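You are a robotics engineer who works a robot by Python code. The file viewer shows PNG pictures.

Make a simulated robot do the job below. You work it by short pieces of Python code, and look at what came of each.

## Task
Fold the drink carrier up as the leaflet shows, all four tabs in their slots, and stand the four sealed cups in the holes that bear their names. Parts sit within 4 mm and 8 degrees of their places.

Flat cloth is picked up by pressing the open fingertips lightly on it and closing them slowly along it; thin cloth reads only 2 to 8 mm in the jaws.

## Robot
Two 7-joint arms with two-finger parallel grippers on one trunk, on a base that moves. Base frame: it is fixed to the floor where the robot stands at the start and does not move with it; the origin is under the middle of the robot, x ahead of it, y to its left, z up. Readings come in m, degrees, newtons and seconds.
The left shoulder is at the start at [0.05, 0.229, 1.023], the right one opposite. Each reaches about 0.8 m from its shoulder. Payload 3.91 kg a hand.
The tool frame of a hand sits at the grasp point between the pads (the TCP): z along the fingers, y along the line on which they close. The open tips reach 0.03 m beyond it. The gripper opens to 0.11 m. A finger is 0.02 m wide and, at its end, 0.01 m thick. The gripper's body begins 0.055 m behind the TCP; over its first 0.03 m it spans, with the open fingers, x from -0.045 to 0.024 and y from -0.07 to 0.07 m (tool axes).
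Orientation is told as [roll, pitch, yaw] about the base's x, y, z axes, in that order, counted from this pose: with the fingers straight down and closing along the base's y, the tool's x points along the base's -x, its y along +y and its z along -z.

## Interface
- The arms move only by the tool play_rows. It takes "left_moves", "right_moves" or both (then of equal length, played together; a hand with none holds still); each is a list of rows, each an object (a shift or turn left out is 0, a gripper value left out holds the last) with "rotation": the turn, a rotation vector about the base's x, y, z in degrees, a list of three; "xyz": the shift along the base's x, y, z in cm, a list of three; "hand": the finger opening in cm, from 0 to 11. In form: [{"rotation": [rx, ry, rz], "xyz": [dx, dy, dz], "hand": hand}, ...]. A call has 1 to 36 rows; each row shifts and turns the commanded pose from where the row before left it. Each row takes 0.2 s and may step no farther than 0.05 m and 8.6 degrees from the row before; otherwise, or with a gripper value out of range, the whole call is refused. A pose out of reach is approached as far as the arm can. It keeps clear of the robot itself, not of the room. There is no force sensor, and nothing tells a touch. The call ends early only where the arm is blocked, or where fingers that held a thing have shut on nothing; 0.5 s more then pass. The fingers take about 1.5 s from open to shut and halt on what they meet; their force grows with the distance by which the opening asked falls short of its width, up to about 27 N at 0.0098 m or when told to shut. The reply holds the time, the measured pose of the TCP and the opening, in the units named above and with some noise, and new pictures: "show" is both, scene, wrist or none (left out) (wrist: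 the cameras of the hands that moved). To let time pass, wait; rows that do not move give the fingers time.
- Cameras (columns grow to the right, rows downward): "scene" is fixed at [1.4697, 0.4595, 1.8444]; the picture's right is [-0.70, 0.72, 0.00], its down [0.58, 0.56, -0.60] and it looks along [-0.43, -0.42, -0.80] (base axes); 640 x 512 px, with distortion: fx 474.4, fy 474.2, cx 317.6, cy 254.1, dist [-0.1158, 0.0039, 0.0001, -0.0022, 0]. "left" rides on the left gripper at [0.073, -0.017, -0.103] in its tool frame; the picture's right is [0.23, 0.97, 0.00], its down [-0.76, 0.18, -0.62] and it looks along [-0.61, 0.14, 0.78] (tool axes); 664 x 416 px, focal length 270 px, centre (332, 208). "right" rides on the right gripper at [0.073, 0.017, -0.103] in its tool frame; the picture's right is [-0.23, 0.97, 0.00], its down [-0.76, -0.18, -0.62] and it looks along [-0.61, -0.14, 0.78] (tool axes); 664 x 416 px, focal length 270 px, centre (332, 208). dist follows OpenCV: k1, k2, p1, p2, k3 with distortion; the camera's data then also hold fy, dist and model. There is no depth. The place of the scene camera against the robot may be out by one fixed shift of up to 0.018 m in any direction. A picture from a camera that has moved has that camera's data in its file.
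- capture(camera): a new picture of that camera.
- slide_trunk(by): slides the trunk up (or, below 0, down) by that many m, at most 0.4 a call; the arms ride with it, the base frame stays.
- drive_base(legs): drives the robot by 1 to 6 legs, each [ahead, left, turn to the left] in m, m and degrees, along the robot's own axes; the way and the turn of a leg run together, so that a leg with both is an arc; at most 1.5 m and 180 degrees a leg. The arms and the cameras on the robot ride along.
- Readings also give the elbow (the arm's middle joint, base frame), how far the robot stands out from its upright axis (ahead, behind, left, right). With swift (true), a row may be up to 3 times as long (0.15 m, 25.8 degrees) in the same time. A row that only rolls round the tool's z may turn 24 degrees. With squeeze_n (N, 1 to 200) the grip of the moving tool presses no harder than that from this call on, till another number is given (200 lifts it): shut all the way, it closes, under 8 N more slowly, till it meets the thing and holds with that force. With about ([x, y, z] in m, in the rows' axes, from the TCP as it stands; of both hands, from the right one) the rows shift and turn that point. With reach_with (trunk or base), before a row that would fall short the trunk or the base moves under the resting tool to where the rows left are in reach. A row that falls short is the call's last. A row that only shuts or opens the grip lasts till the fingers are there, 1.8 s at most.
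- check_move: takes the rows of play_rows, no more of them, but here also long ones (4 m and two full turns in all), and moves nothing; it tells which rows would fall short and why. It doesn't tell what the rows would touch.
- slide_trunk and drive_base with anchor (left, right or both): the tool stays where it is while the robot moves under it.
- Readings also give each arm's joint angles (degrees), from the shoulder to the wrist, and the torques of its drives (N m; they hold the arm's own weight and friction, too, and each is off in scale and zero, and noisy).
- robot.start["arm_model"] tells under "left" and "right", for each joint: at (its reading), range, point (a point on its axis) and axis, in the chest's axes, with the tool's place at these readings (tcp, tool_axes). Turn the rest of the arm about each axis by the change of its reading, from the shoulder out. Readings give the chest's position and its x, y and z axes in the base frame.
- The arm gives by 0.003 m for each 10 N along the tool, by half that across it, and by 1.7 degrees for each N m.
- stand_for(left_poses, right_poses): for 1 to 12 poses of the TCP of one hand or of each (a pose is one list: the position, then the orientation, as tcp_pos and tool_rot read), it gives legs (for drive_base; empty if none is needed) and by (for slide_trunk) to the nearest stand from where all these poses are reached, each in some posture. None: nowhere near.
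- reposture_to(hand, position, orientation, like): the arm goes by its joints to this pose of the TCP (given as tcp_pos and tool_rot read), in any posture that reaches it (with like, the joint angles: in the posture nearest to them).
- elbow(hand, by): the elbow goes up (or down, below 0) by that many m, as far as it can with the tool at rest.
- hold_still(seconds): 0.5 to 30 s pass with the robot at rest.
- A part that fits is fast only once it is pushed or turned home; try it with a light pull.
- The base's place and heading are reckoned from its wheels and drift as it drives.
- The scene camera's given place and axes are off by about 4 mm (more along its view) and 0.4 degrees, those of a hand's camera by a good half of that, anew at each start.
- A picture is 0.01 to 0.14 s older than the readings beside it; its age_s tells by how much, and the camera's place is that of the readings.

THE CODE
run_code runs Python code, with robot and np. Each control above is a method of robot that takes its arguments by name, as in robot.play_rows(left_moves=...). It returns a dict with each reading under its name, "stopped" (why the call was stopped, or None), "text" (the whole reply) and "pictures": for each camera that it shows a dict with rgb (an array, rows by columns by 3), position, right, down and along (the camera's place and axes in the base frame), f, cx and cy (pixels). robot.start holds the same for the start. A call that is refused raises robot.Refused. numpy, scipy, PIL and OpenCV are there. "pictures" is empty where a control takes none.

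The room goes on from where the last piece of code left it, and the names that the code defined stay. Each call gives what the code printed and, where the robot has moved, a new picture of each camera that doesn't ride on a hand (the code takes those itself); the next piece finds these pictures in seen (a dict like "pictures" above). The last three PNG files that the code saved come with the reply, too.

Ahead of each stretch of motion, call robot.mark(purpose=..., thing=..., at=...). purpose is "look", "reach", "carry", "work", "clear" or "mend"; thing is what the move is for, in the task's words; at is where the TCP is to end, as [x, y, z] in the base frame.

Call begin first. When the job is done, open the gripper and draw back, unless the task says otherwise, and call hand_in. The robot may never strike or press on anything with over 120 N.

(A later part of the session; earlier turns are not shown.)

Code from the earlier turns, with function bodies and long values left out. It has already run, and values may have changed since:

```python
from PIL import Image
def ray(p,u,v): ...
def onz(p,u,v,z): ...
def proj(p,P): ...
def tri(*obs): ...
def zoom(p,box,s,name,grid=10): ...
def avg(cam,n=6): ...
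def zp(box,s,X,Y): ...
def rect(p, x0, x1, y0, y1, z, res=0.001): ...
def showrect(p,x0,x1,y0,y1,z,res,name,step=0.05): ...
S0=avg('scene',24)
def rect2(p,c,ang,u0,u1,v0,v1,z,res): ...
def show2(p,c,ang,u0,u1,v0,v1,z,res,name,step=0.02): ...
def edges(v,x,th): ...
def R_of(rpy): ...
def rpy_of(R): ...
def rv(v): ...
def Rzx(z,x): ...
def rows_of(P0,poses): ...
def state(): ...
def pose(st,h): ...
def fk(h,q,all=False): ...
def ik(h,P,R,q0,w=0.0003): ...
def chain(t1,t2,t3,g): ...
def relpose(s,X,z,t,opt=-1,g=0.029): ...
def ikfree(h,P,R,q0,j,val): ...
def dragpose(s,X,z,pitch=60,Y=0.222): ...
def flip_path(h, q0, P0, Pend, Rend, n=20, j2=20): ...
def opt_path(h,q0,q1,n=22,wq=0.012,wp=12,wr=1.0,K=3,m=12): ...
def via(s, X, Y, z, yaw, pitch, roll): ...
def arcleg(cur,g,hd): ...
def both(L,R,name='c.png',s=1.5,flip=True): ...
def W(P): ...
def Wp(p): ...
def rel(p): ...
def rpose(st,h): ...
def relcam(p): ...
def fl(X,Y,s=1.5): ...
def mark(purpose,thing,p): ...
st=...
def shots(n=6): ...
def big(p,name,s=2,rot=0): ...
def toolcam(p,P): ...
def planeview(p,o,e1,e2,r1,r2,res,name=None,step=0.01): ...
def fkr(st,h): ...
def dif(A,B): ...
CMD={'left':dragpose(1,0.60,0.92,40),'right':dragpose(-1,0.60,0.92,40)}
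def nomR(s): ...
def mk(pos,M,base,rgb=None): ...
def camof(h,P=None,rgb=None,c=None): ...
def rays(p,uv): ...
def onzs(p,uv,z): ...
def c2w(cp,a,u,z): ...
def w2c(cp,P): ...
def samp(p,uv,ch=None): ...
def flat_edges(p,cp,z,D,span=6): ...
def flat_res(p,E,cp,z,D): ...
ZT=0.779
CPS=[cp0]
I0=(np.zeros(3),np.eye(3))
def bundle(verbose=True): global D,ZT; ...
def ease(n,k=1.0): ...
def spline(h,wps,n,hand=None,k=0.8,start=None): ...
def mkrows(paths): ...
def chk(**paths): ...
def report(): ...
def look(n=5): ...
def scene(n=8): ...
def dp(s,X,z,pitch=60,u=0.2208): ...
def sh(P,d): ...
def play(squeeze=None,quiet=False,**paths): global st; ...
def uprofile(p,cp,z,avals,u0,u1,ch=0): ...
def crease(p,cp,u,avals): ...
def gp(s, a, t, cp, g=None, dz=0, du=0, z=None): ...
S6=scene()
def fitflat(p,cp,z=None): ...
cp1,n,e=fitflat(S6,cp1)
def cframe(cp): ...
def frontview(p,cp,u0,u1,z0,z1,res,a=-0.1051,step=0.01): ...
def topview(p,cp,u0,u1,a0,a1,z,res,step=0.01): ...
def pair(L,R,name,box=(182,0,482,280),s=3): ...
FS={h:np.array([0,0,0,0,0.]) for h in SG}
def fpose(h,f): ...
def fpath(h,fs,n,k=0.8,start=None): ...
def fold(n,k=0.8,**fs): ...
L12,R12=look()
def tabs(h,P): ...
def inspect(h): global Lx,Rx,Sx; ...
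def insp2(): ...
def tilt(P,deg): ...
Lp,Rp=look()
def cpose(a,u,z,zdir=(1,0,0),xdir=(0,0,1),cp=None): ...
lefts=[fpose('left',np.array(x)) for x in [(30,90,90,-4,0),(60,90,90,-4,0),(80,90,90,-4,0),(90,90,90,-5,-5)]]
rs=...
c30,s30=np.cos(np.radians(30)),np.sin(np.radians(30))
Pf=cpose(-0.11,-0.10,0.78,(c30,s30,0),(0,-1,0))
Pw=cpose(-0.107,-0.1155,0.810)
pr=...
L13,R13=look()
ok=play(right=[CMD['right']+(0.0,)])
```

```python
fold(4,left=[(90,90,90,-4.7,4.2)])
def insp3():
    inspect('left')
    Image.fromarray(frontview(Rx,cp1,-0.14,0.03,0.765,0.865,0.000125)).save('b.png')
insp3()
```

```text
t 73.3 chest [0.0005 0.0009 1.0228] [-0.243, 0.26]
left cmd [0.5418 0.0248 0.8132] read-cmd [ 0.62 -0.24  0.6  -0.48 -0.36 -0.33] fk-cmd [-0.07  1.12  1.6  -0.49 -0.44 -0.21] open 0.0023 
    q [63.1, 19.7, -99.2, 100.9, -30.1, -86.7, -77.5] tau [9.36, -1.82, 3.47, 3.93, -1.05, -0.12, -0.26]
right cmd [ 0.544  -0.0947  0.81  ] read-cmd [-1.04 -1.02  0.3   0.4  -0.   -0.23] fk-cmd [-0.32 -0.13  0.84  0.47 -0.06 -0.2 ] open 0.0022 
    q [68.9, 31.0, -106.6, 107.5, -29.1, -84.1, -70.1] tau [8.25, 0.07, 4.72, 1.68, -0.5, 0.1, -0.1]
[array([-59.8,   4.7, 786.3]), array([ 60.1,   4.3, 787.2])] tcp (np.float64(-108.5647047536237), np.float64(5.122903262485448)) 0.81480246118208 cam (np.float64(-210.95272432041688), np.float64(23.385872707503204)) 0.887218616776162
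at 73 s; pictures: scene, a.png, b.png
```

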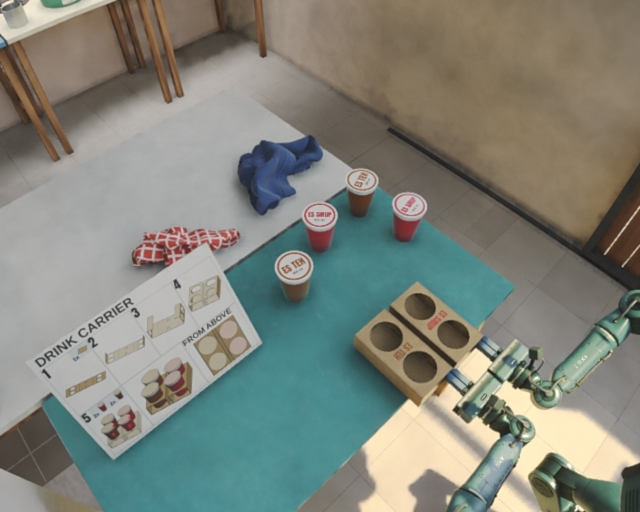

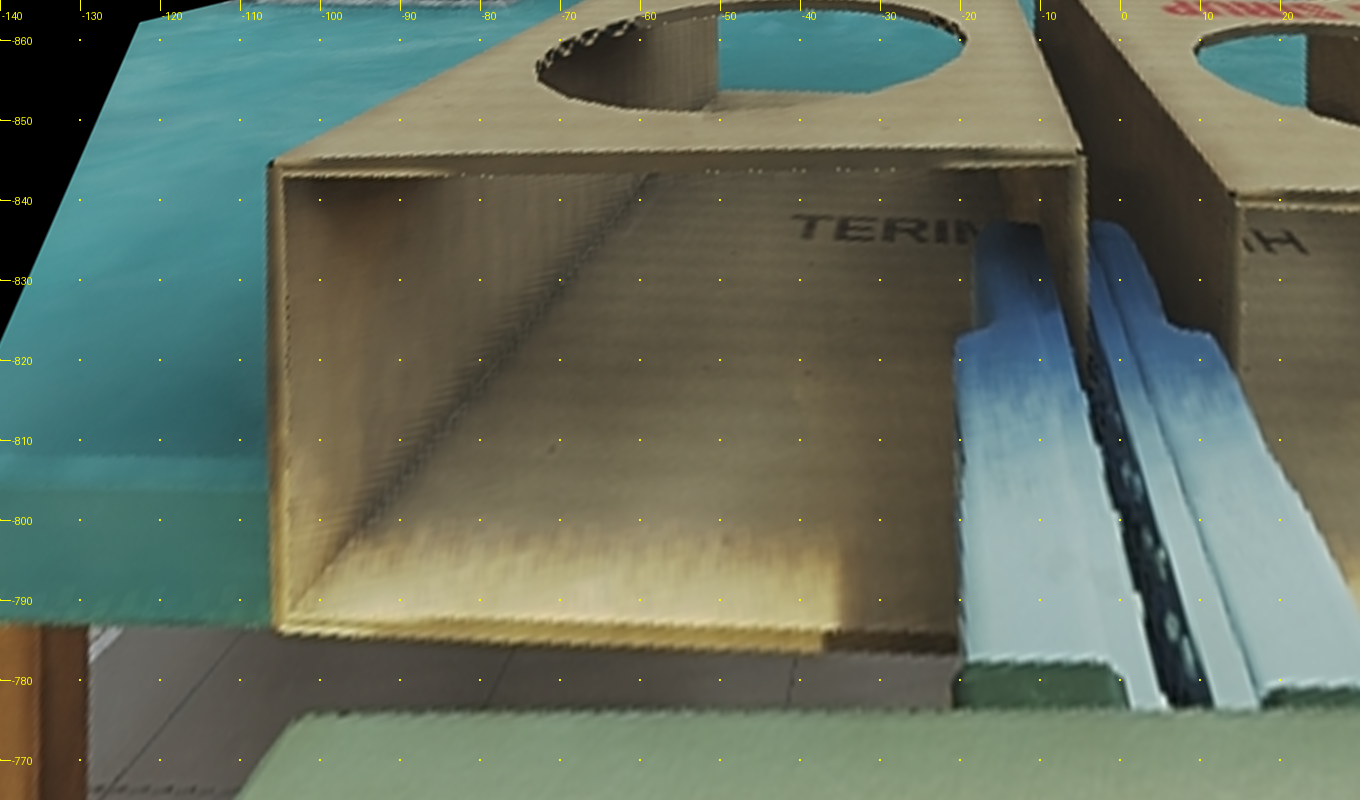

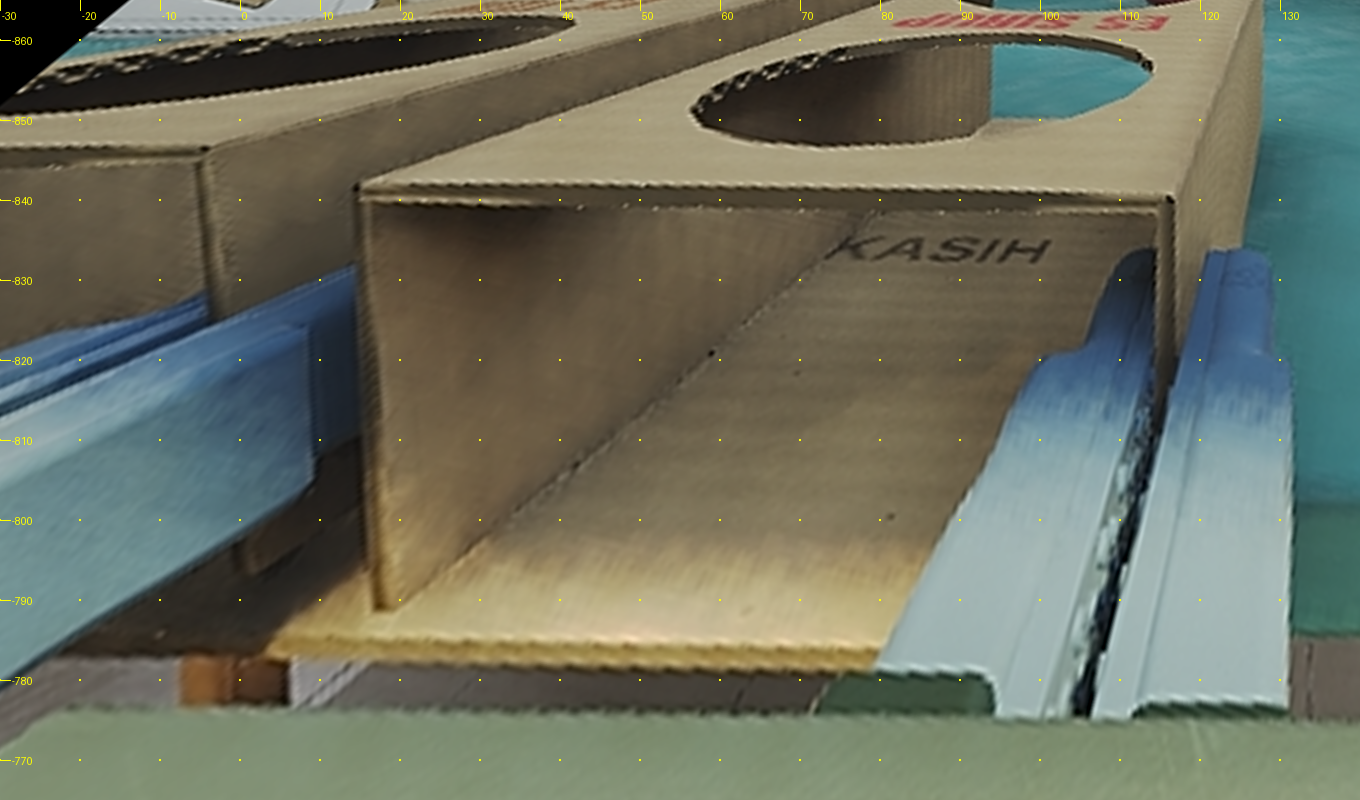

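```python
pl=[fpose('left',np.array((90,90,90,du,dz))) for du,dz in [(-5.2,4.1),(-5.4,3.4),(-5.45,2.2),(-5.5,0.6),(-5.5,-1.2),(-5.5,-2.8)]]
Pw2=sh(CMD['right'],[0,0,-0.001])
play(left=pl,right=[Pw2]*6); FS['left']=np.array((90,90,90,-5.5,-2.8))
insp3()
```

```text
t 74.5 chest [0.0001 0.001  1.0227] [-0.243, 0.26]
left cmd [0.5418 0.024  0.8062] read-cmd [-0.63  1.29  4.2  -0.57 -0.7  -0.33] fk-cmd [-0.11  0.18  3.99 -0.6  -0.65 -0.23] open 0.0023 
    q [63.4, 19.1, -100.4, 100.0, -30.2, -87.0, -76.2] tau [6.72, -0.97, 2.1, 2.17, 0.43, 0.2, -0.15]
right cmd [ 0.544  -0.0947  0.809 ] read-cmd [-1.15 -0.83  1.1   0.2  -0.34 -0.33] fk-cmd [-0.08 -0.13  0.66  0.16 -0.31 -0.16] open 0.0022 
    q [68.8, 30.9, -106.8, 107.2, -29.5, -84.1, -70.1] tau [7.41, -0.29, 4.06, 1.01, -0.29, -0.08, 0.15]
[array([-59.8,   2.9, 781.8]), array([ 60.2,   2.4, 783.2])] tcp (np.float64(-108.61261351618191), np.float64(3.382310429066364)) 0.8101850957067468 cam (np.float64(-211.26132761301693), np.float64(21.818091287102224)) 0.882187218406058
at 75 s; pictures: scene, a.png, b.png
```

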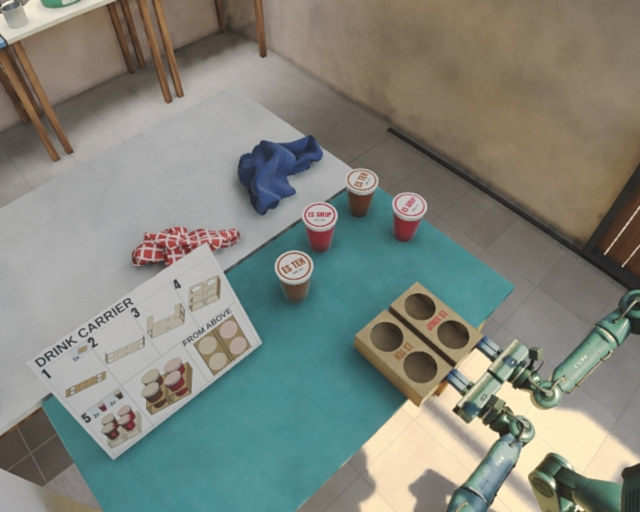

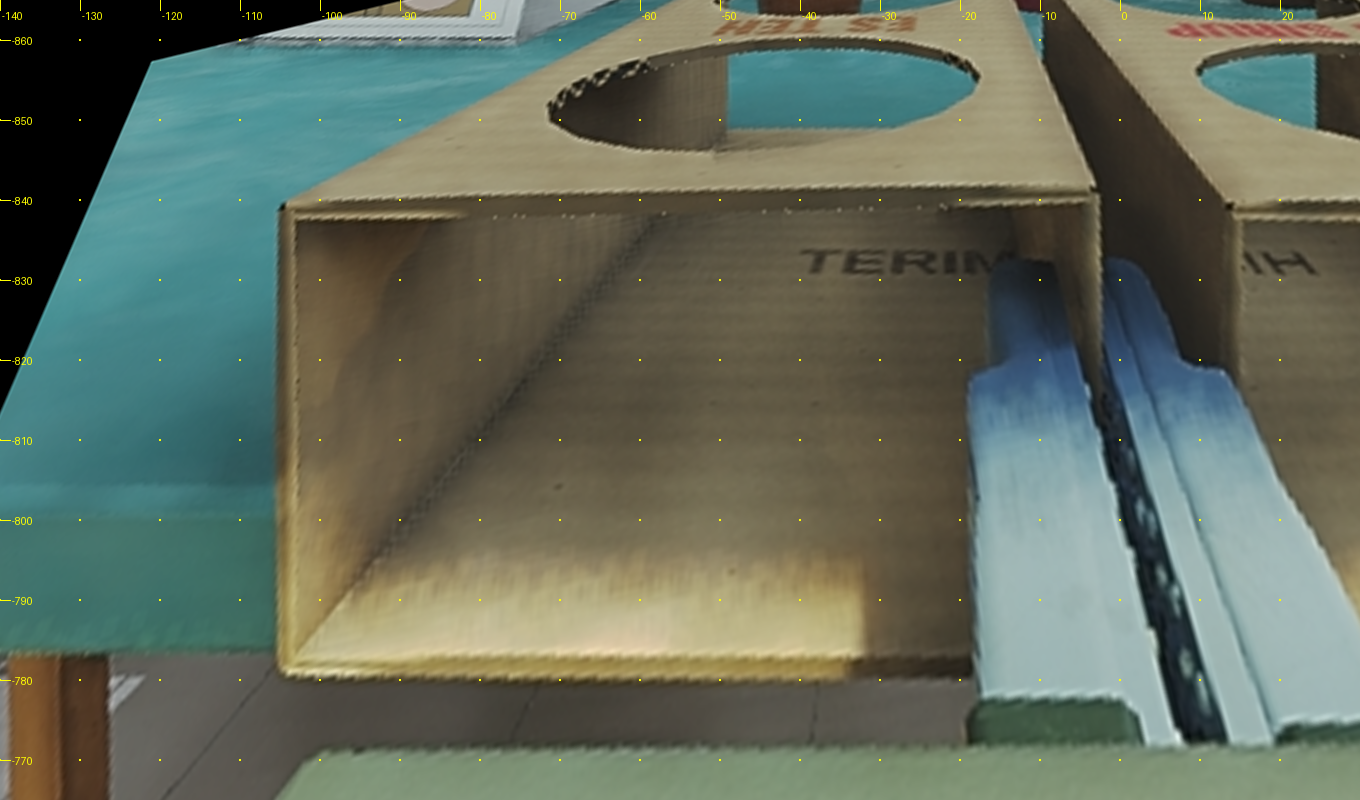

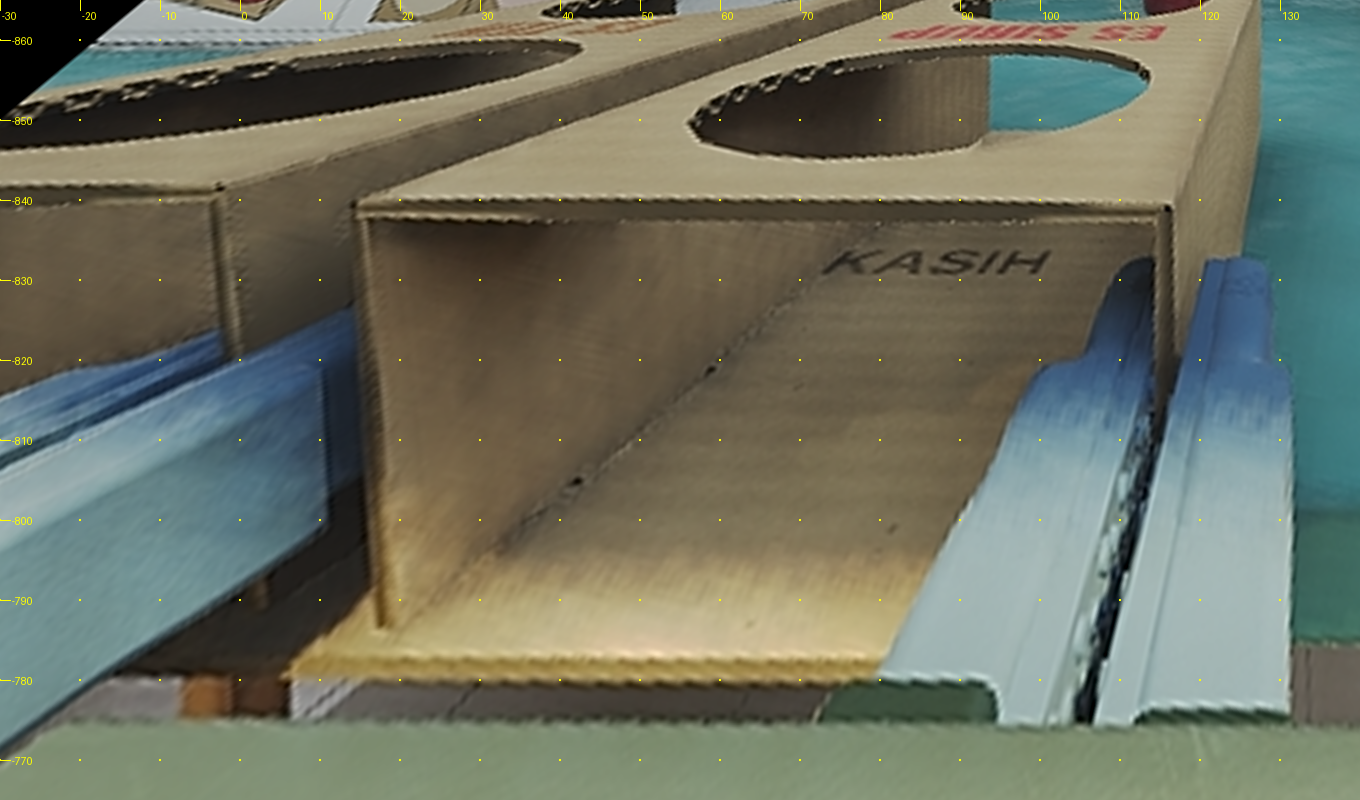

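```python
def enh(a,lo=20,hi=150): return np.clip((a.astype(float)-lo)/(hi-lo)*255,0,255).astype(np.uint8)
Lx,Rx=look(12); Sx=scene(24)
a=enh(frontview(Rx,cp1,-0.03,0.02,0.772,0.812,0.00007,a=-0.1008,step=0.005))
b=enh(topview(Lx,cp1,-0.02,0.07,-0.02,0.05,0.781,0.000125))
Image.fromarray(np.hstack([a[:555],b[:555]])).save('a.png')
Image.fromarray(np.hstack([enh(topview(Sx,cp1,-0.04,0.06,-0.1,0.1,ZT,0.00025),20,120),topview(S6,cp1,-0.03,0.07,-0.1,0.1,ZT,0.00025)])).save('b.png')
```

```text
at 75 s; pictures: a.png, b.png
```

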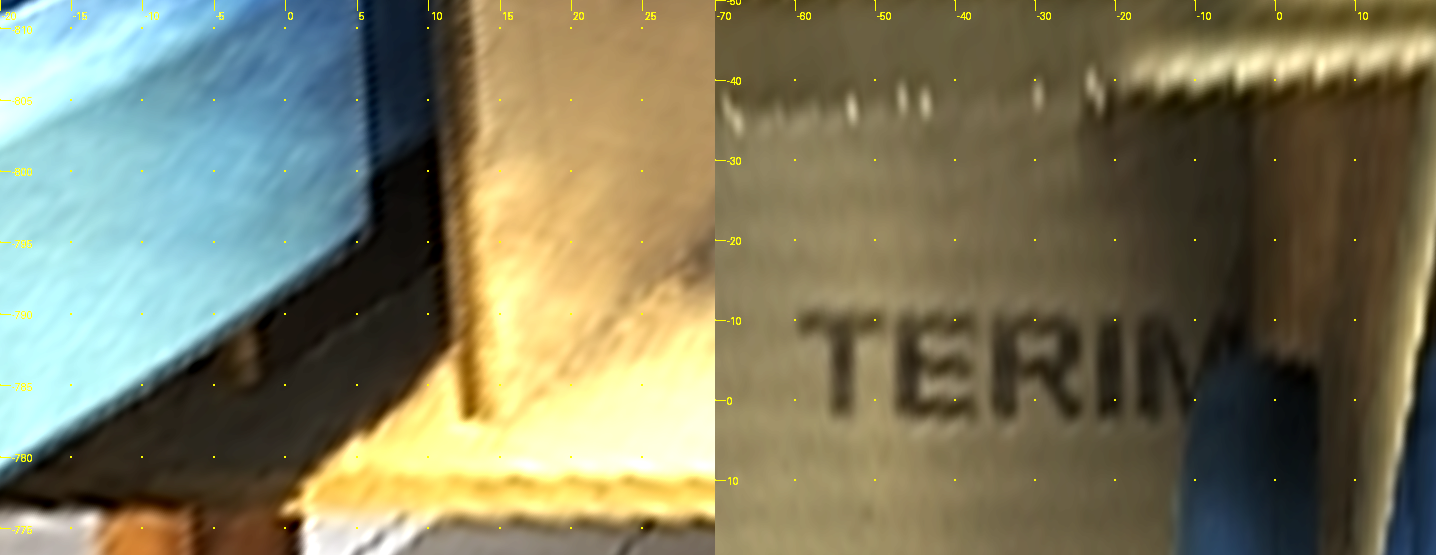

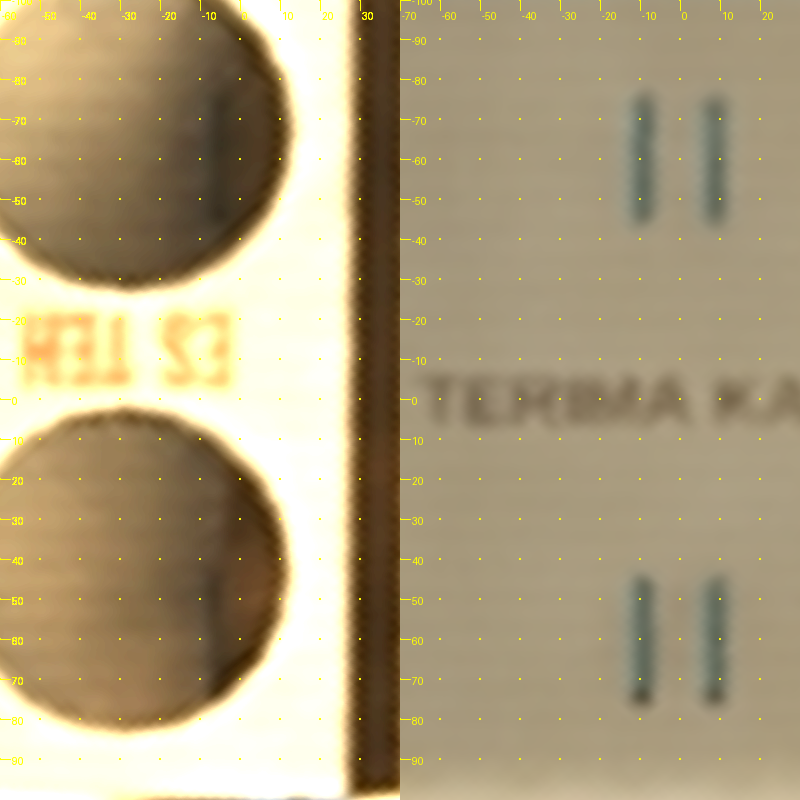

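```python
pl=[fpose('left',np.array((90,90,90,du,dz))) for du,dz in [(-5.5,-0.2),(-5.2,0.2),(-4.7,0.0),(-4.2,-0.4),(-3.8,-0.8),(-3.6,-1.4),(-3.8,-2.8)]]
play(left=pl); FS['left']=np.array((90,90,90,-3.8,-2.8))
insp3()
Image.fromarray(enh(frontview(Rx,cp1,-0.03,0.02,0.772,0.812,0.00007,a=-0.1008,step=0.005))).save('c.png')
```

```text
t 76.3 chest [0.0002 0.0008 1.0227] [-0.243, 0.26]
left cmd [0.5418 0.0257 0.8062] read-cmd [-0.63 -0.21  4.2  -0.39 -0.7  -0.23] fk-cmd [ 0.08 -0.45  4.09 -0.35 -0.7  -0.25] open 0.0023 
    q [63.4, 19.3, -100.4, 100.1, -30.3, -86.9, -76.4] tau [6.99, 1.43, 2.08, 1.17, 0.75, -0.68, -0.4]
right cmd [ 0.544  -0.0947  0.809 ] read-cmd [-1.26 -0.64  1.    0.28 -0.41 -0.23] fk-cmd [-0.3   0.49  0.85  0.3  -0.34 -0.16] open 0.0022 
    q [68.8, 30.8, -106.8, 107.2, -29.5, -84.2, -70.0] tau [7.49, 0.61, 4.1, 1.09, -0.14, -0.03, 0.03]
[array([-59.6,   4.1, 782. ]), array([ 60.4,   3.5, 783.5])] tcp (np.float64(-108.42061711217927), np.float64(4.44702341861409)) 0.8102930487520328 cam (np.float64(-211.13497704363803), np.float64(22.6162298278434)) 0.882269311485767
at 76 s; pictures: scene, a.png, b.png, c.png
```

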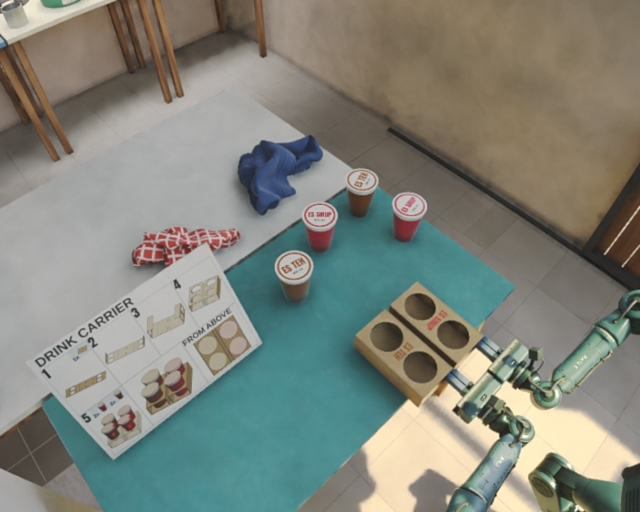

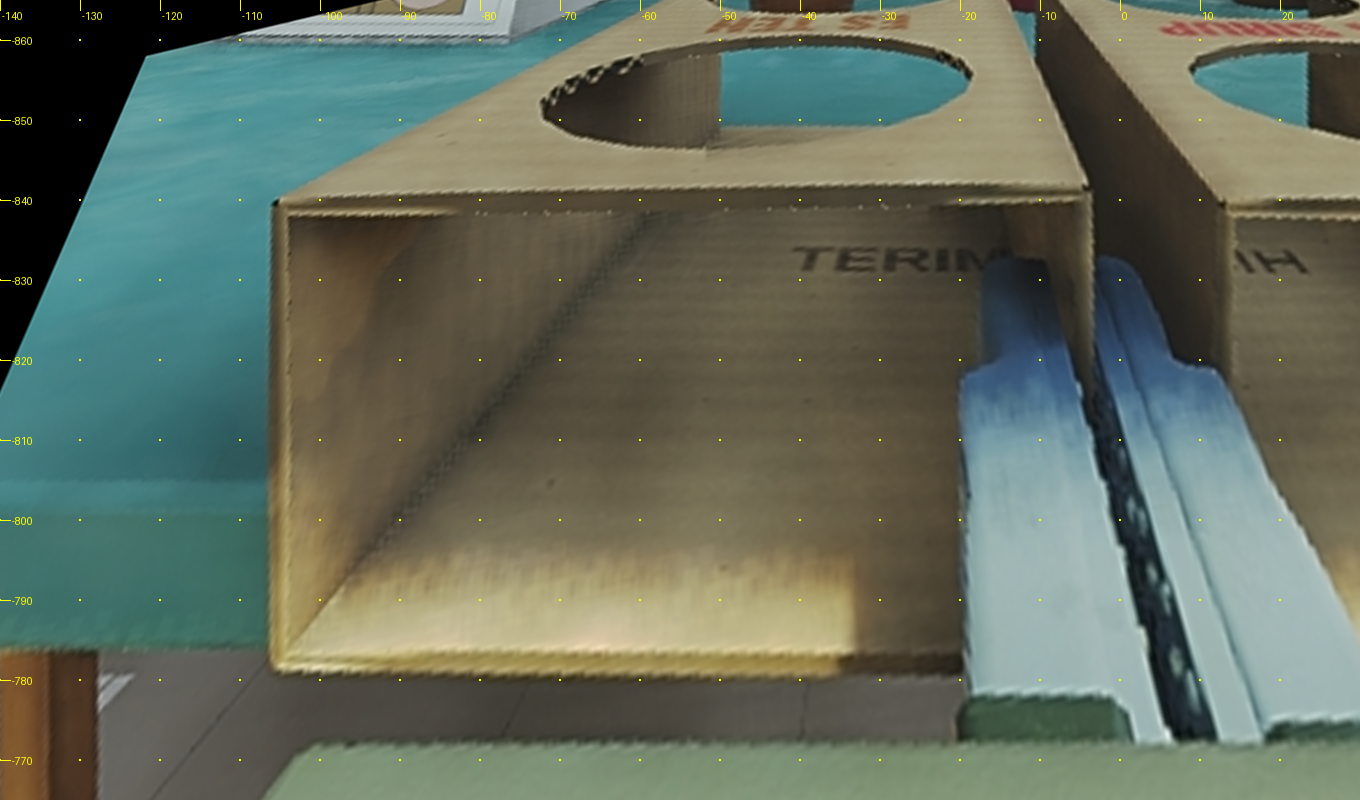

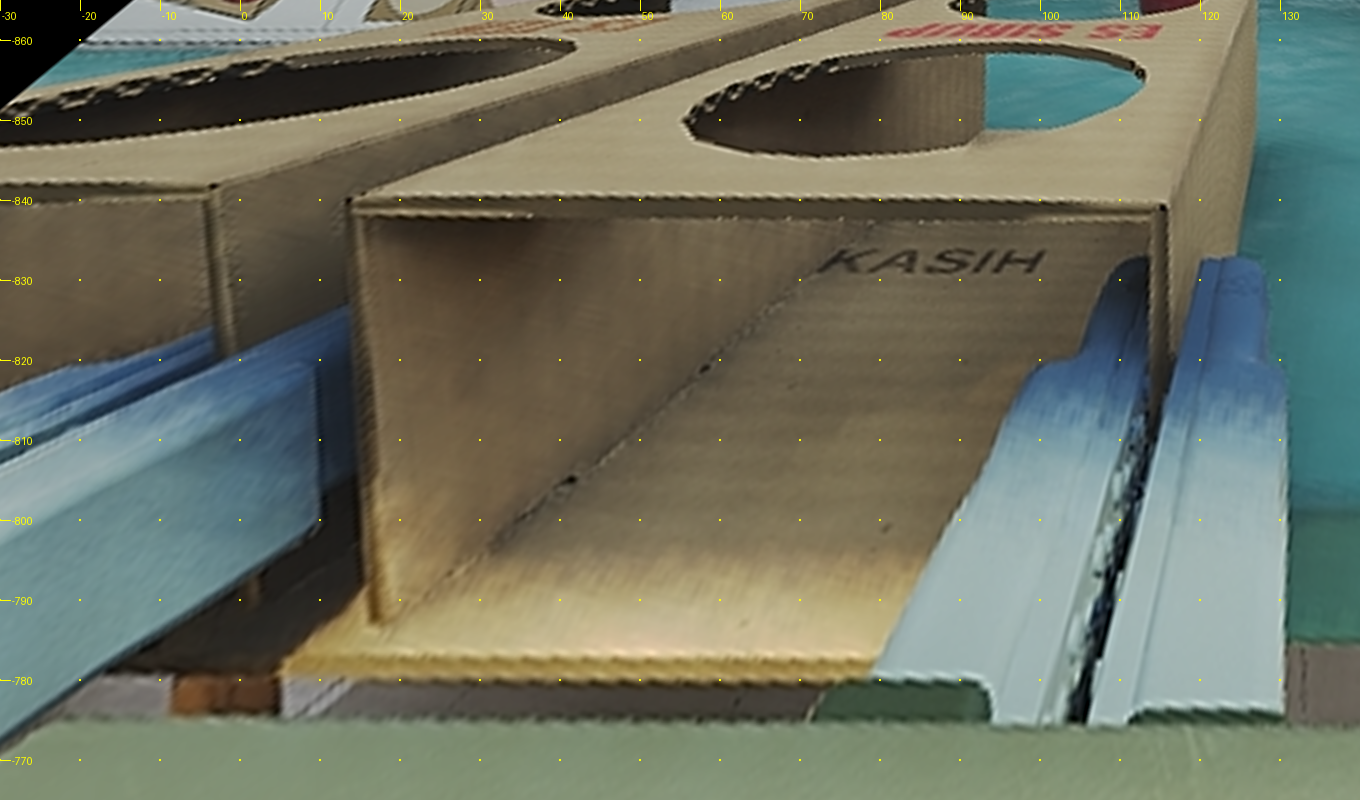

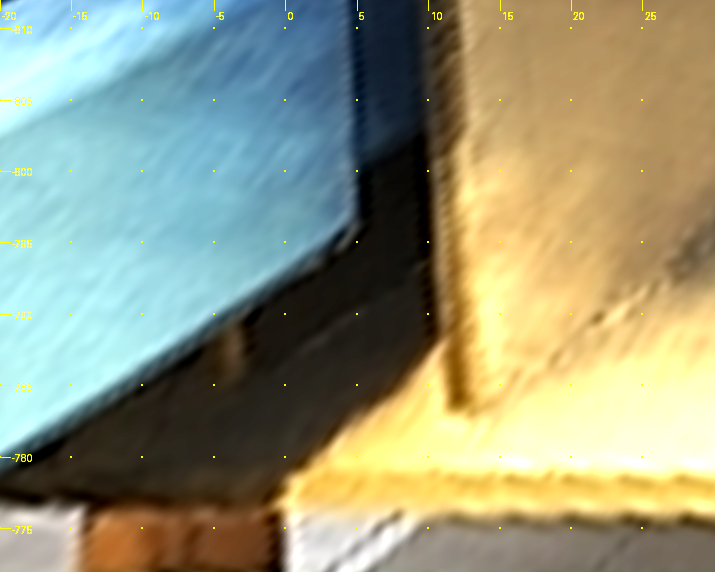

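```python
robot.mark(purpose='mend',thing='tabs of the ES TEH side',at=[float(x) for x in Wp(CMD['left'][0])])
pl=[fpose('left',np.array((90,90,90,du,dz))) for du,dz in [(-3.8,1.0),(-3.7,4.0),(-3.6,4.5)]]
play(left=pl); FS['left']=np.array((90,90,90,-3.6,4.5))
def insp4():
    global Lx,Rx
    Lx,Rx=look(10)
    a=frontview(Lx,cp1,-0.03,0.12,0.772,0.852,0.000125)
    Image.fromarray(a).save('a.png')
    Image.fromarray(enh(frontview(Rx,cp1,-0.03,0.02,0.772,0.812,0.00007,a=-0.1008,step=0.005))).save('c.png')
    print(tabs('left',fkr(st,'left')),'tcp',w2c(cp1,fkr(st,'left')[0]),fkr(st,'left')[0][2])
insp4()
```

```text
t 77.2 chest [0.0004 0.0009 1.0226] [-0.243, 0.26]
left cmd [0.5418 0.0259 0.8135] read-cmd [-0.98  0.37 -0.4  -0.05 -0.4  -0.13] fk-cmd [-0.14  0.12  0.56 -0.01 -0.37 -0.07] open 0.0023 
    q [63.8, 19.5, -100.1, 100.8, -29.5, -87.2, -77.3] tau [9.66, 0.35, 3.85, 3.1, -0.92, -0.68, -0.25]
right cmd [ 0.544  -0.0947  0.809 ] read-cmd [-0.7   0.1   0.8   0.29 -0.06 -0.13] fk-cmd [-0.35  0.75  1.37  0.27 -0.09 -0.03] open 0.0022 
    q [68.9, 30.9, -106.7, 107.4, -29.2, -84.0, -70.2] tau [7.26, 0.59, 4.11, 0.85, -0.18, -0.07, 0.02]
[array([-60. ,   5.2, 785.5]), array([ 60. ,   5. , 786.3])] tcp (np.float64(-108.6400314543186), np.float64(5.2255939404720495)) 0.8140640624594686
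at 77 s; pictures: scene, a.png, c.png
```

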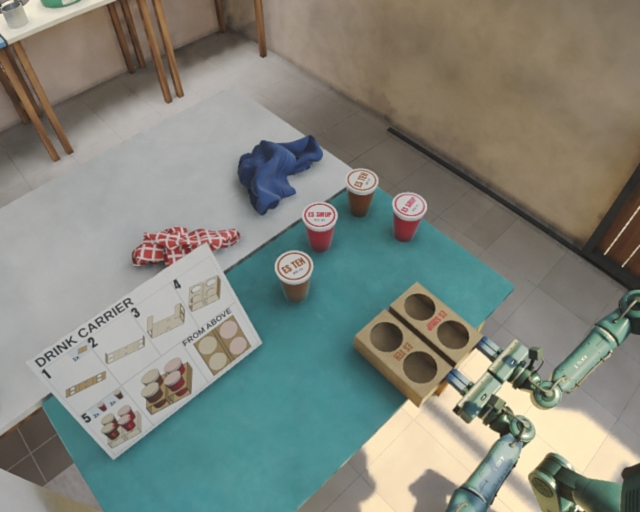

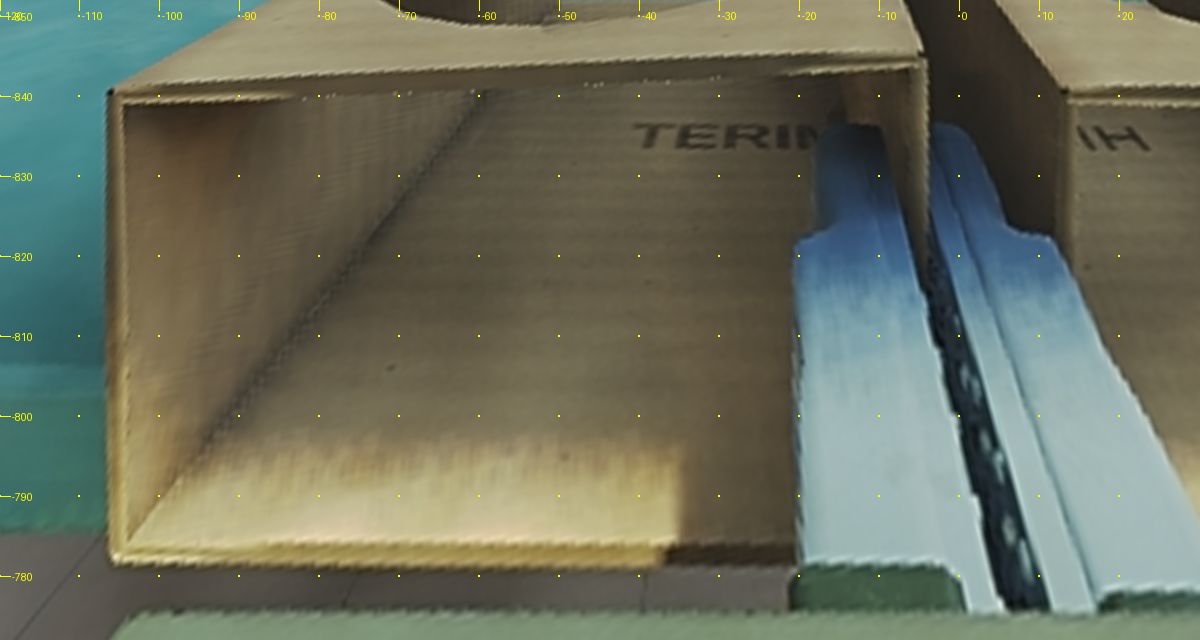

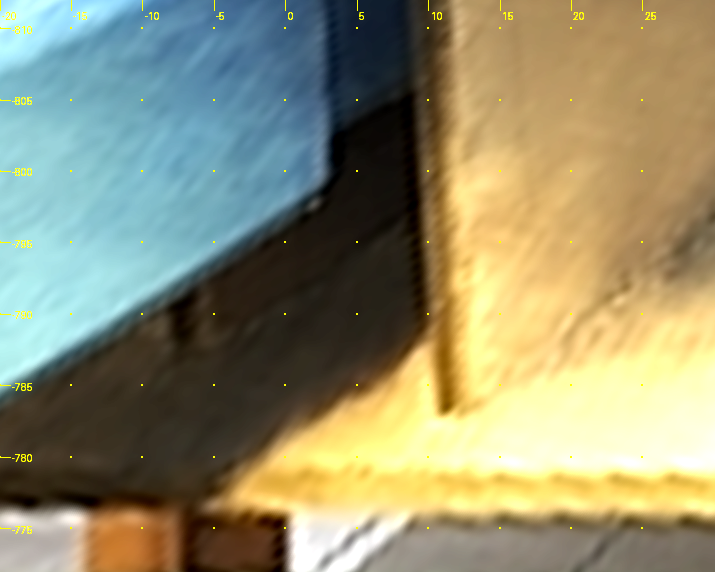

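```python
def prof(p,avals,u0,u1,z):
    us,g=uprofile(p,cp1,z,avals,u0,u1,0); return us,g
Sx=scene(24)
ims=[enh(topview(Lx,cp1,-0.01,0.07,-0.012,0.042,0.7822,0.000125,0.005)),enh(topview(R12,cp1,-0.02,0.06,-0.012,0.042,0.7802,0.000125,0.005),40,180),
     enh(topview(R12,cp1,-0.075,0.005,-0.012,0.062,0.7802,0.000125,0.005),30,170),enh(topview(Rp,cp1,-0.075,0.005,-0.012,0.062,0.7802,0.000125,0.005),30,170)]
Image.fromarray(np.vstack([np.hstack([i[:430,:635] for i in ims[:2]]),np.hstack([i[:590,:635] for i in ims[2:]])])).save('a.png')
Image.fromarray(np.vstack([enh(topview(S0,CPS[0],-0.075,0.075,-0.012,0.062,ZT,0.000125,0.005),80,190)])).save('b.png')
for av in (np.arange(50,70),-np.arange(48,66),np.arange(80,92),np.arange(36,41),-np.arange(22,38)):
    us,g=prof(Sx,av,-4,16,ZT); print(av[0],g[::4].round(0))
us,g=prof(Lx,np.arange(18,34),-2,12,0.7822); print(np.c_[us,g][::2].T.round(1))
print(w2c(cp1,Lx['position']),Lx['position'][2])
```

```text
50 [53. 52. 52. 52. 51. 51. 50. 49. 48. 47. 46. 46. 47. 48. 49. 51. 52. 53. 54. 55.]
-48 [64. 61. 60. 59. 59. 58. 58. 57. 55. 53. 51. 50. 50. 51. 53. 55. 57. 58. 59. 60.]
80 [61. 55. 52. 50. 51. 52. 53. 55. 56. 56. 57. 58. 59. 60. 62. 63. 65. 67. 68. 70.]
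36 [159. 155. 148. 139. 127. 114. 100.  88.  77.  69.  64.  60.  57.  56.  55.  54.  54.  54.  55.  55.]
-22 [65. 63. 62. 61. 60. 60. 59. 59. 59. 58. 58. 57. 57. 57. 58. 59. 59. 60. 62. 63.]
[[-2.  -1.5 -1.  -0.5  0.   0.5  1.   1.5  2.   2.5  3.   3.5  4.   4.5  5.   5.5  6.   6.5  7.   7.5  8.   8.5  9.   9.5 10.  10.5 11.  11.5]
 [65.6 65.9 65.3 64.4 62.4 60.1 59.2 58.4 57.3 56.2 55.1 54.  52.3 49.9 46.1 43.9 43.7 43.9 44.3 44.7 45.3 45.8 45.9 46.1 46.4 46.8 47.5 48.5]]
(np.float64(-210.99575119216593), np.float64(22.625047043636634)) 0.8867380458609858
at 77 s; pictures: a.png, b.png
```

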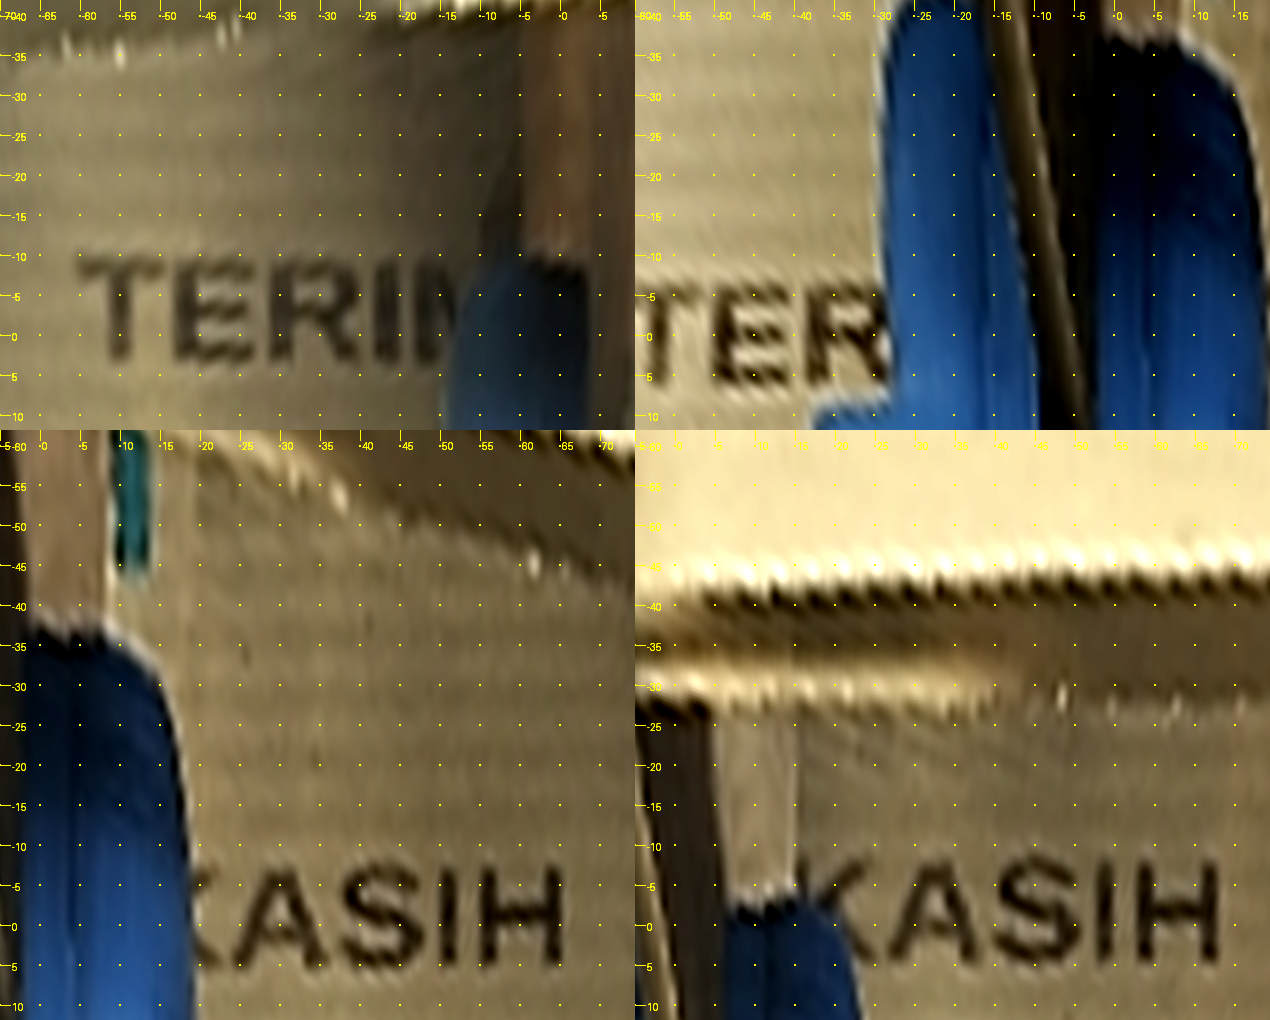

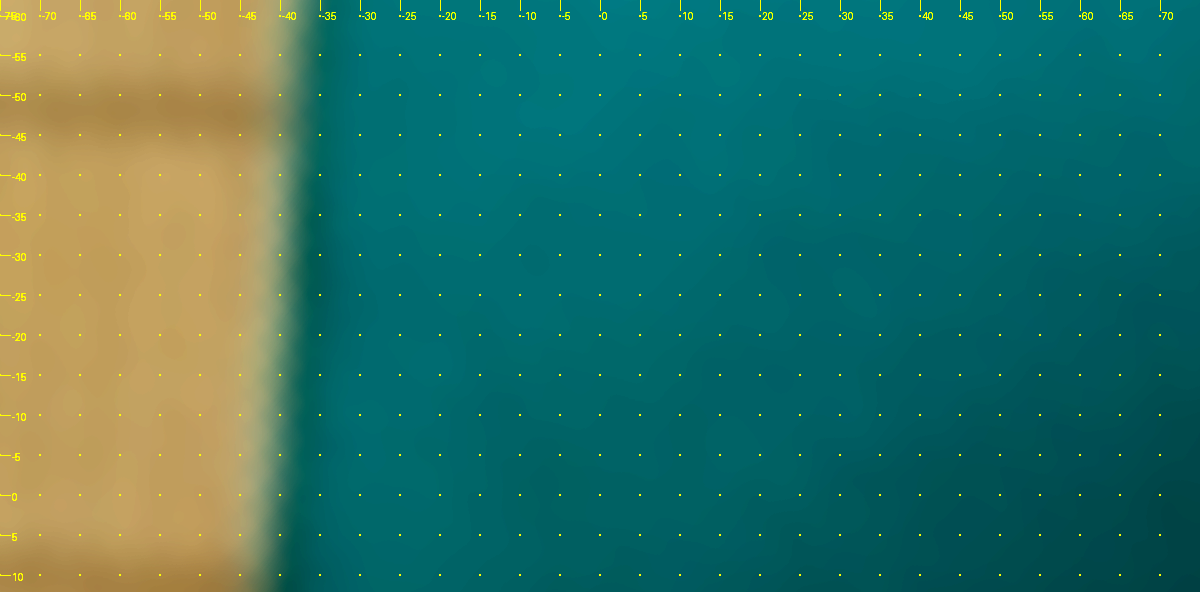

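```python
mark('work','tabs of the ES TEH side',fpose('left',np.array((90,90,90,-3,-3)))[0])
pl=[fpose('left',np.array((90,90,90,du,dz))) for du,dz in [(-3.2,4.2),(-3.0,3.0),(-3.0,1.5),(-3.0,0),(-3.0,-1.5),(-3.0,-2.8)]]
play(left=pl); FS['left']=np.array((90,90,90,-3.0,-2.8))
insp4()
```

```text
t 78.5 chest [0.0002 0.0009 1.0227] [-0.243, 0.26]
left cmd [0.5418 0.0265 0.8062] read-cmd [-0.44  0.9   1.8   0.03 -0.5  -0.03] fk-cmd [ 0.03  0.08  2.83  0.09 -0.53 -0.04] open 0.0023 
    q [63.3, 19.4, -100.4, 100.1, -30.2, -87.0, -76.8] tau [7.95, 0.44, 3.13, 1.61, -0.28, -0.57, 0.01]
right cmd [ 0.544  -0.0947  0.809 ] read-cmd [-0.71  0.3   0.8   0.38 -0.33 -0.13] fk-cmd [-0.27  0.22  1.11  0.3  -0.24 -0.14] open 0.0022 
    q [68.8, 30.9, -106.7, 107.3, -29.4, -84.1, -70.1] tau [7.17, 0.57, 4.07, 0.82, -0.23, -0.26, 0.08]
[array([-59.7,   5.8, 780.6]), array([ 60.3,   5.7, 781.7])] tcp (np.float64(-108.46623296026542), np.float64(5.7788019362645136)) 0.8090311492662179
at 79 s; pictures: scene, a.png, c.png
```

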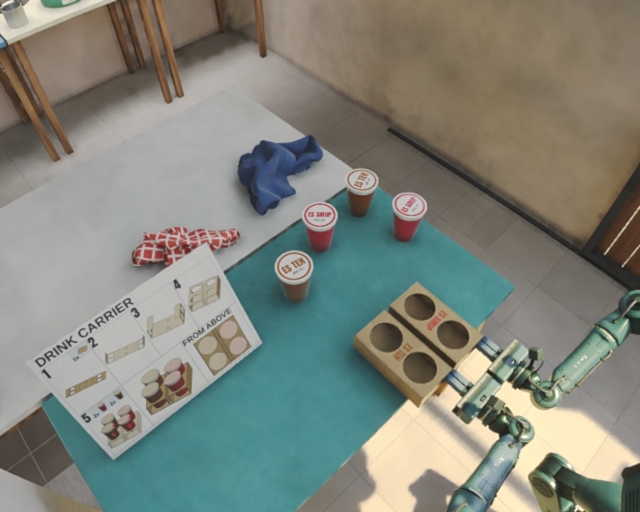

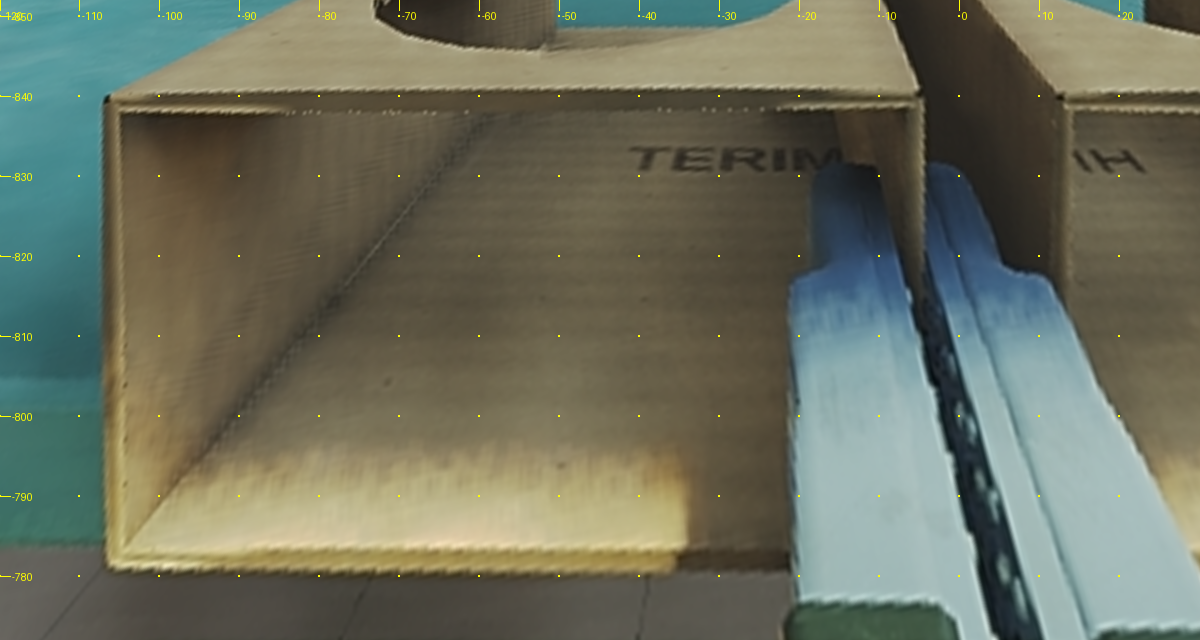

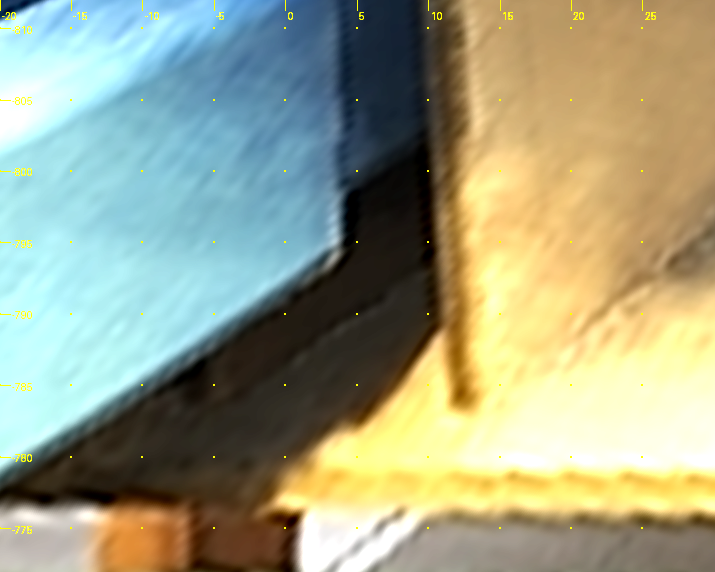

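```python
Fr=[(-3.1,-5,0.5),(-3.1,-7,0.9),(-3.1,-8.5,1.2),(-3.1,-8.5,1.2),(-3.1,-8.5,1.2)]
play(left=[tilt(fpose('left',np.array((90,90,90,du,dz))),t) for du,dz,t in Fr])
Lq,Rq=look(8)
Image.fromarray(frontview(Lq,cp1,-0.03,0.12,0.772,0.852,0.000125)).save('a.png')
Image.fromarray(enh(frontview(Rq,cp1,-0.03,0.02,0.772,0.812,0.00007,a=-0.1008,step=0.005))).save('c.png')
```

```text
t 79.6 chest [-0.0004  0.001   1.0227] [-0.243, 0.26]
left cmd [0.5418 0.0264 0.8005] read-cmd [ 0.21  0.24  5.6   0.08 -1.49 -0.13] fk-cmd [-0.1  -0.76  6.24  0.06 -1.49 -0.02] open 0.0024 
    q [63.0, 19.2, -100.3, 99.8, -30.2, -86.9, -76.8] tau [4.98, 0.9, 1.17, 0.96, 2.72, 0.1, 0.32]
right cmd [ 0.544  -0.0947  0.809 ] read-cmd [-0.71  0.3   0.8   0.39 -0.32 -0.13] fk-cmd [ 0.42  0.48  0.51  0.25 -0.16 -0.16] open 0.0022 
    q [68.8, 30.8, -106.7, 107.1, -29.3, -84.0, -70.1] tau [7.66, 0.79, 4.13, 1.21, -0.23, -0.28, 0.05]
at 80 s; pictures: scene, a.png, c.png
```

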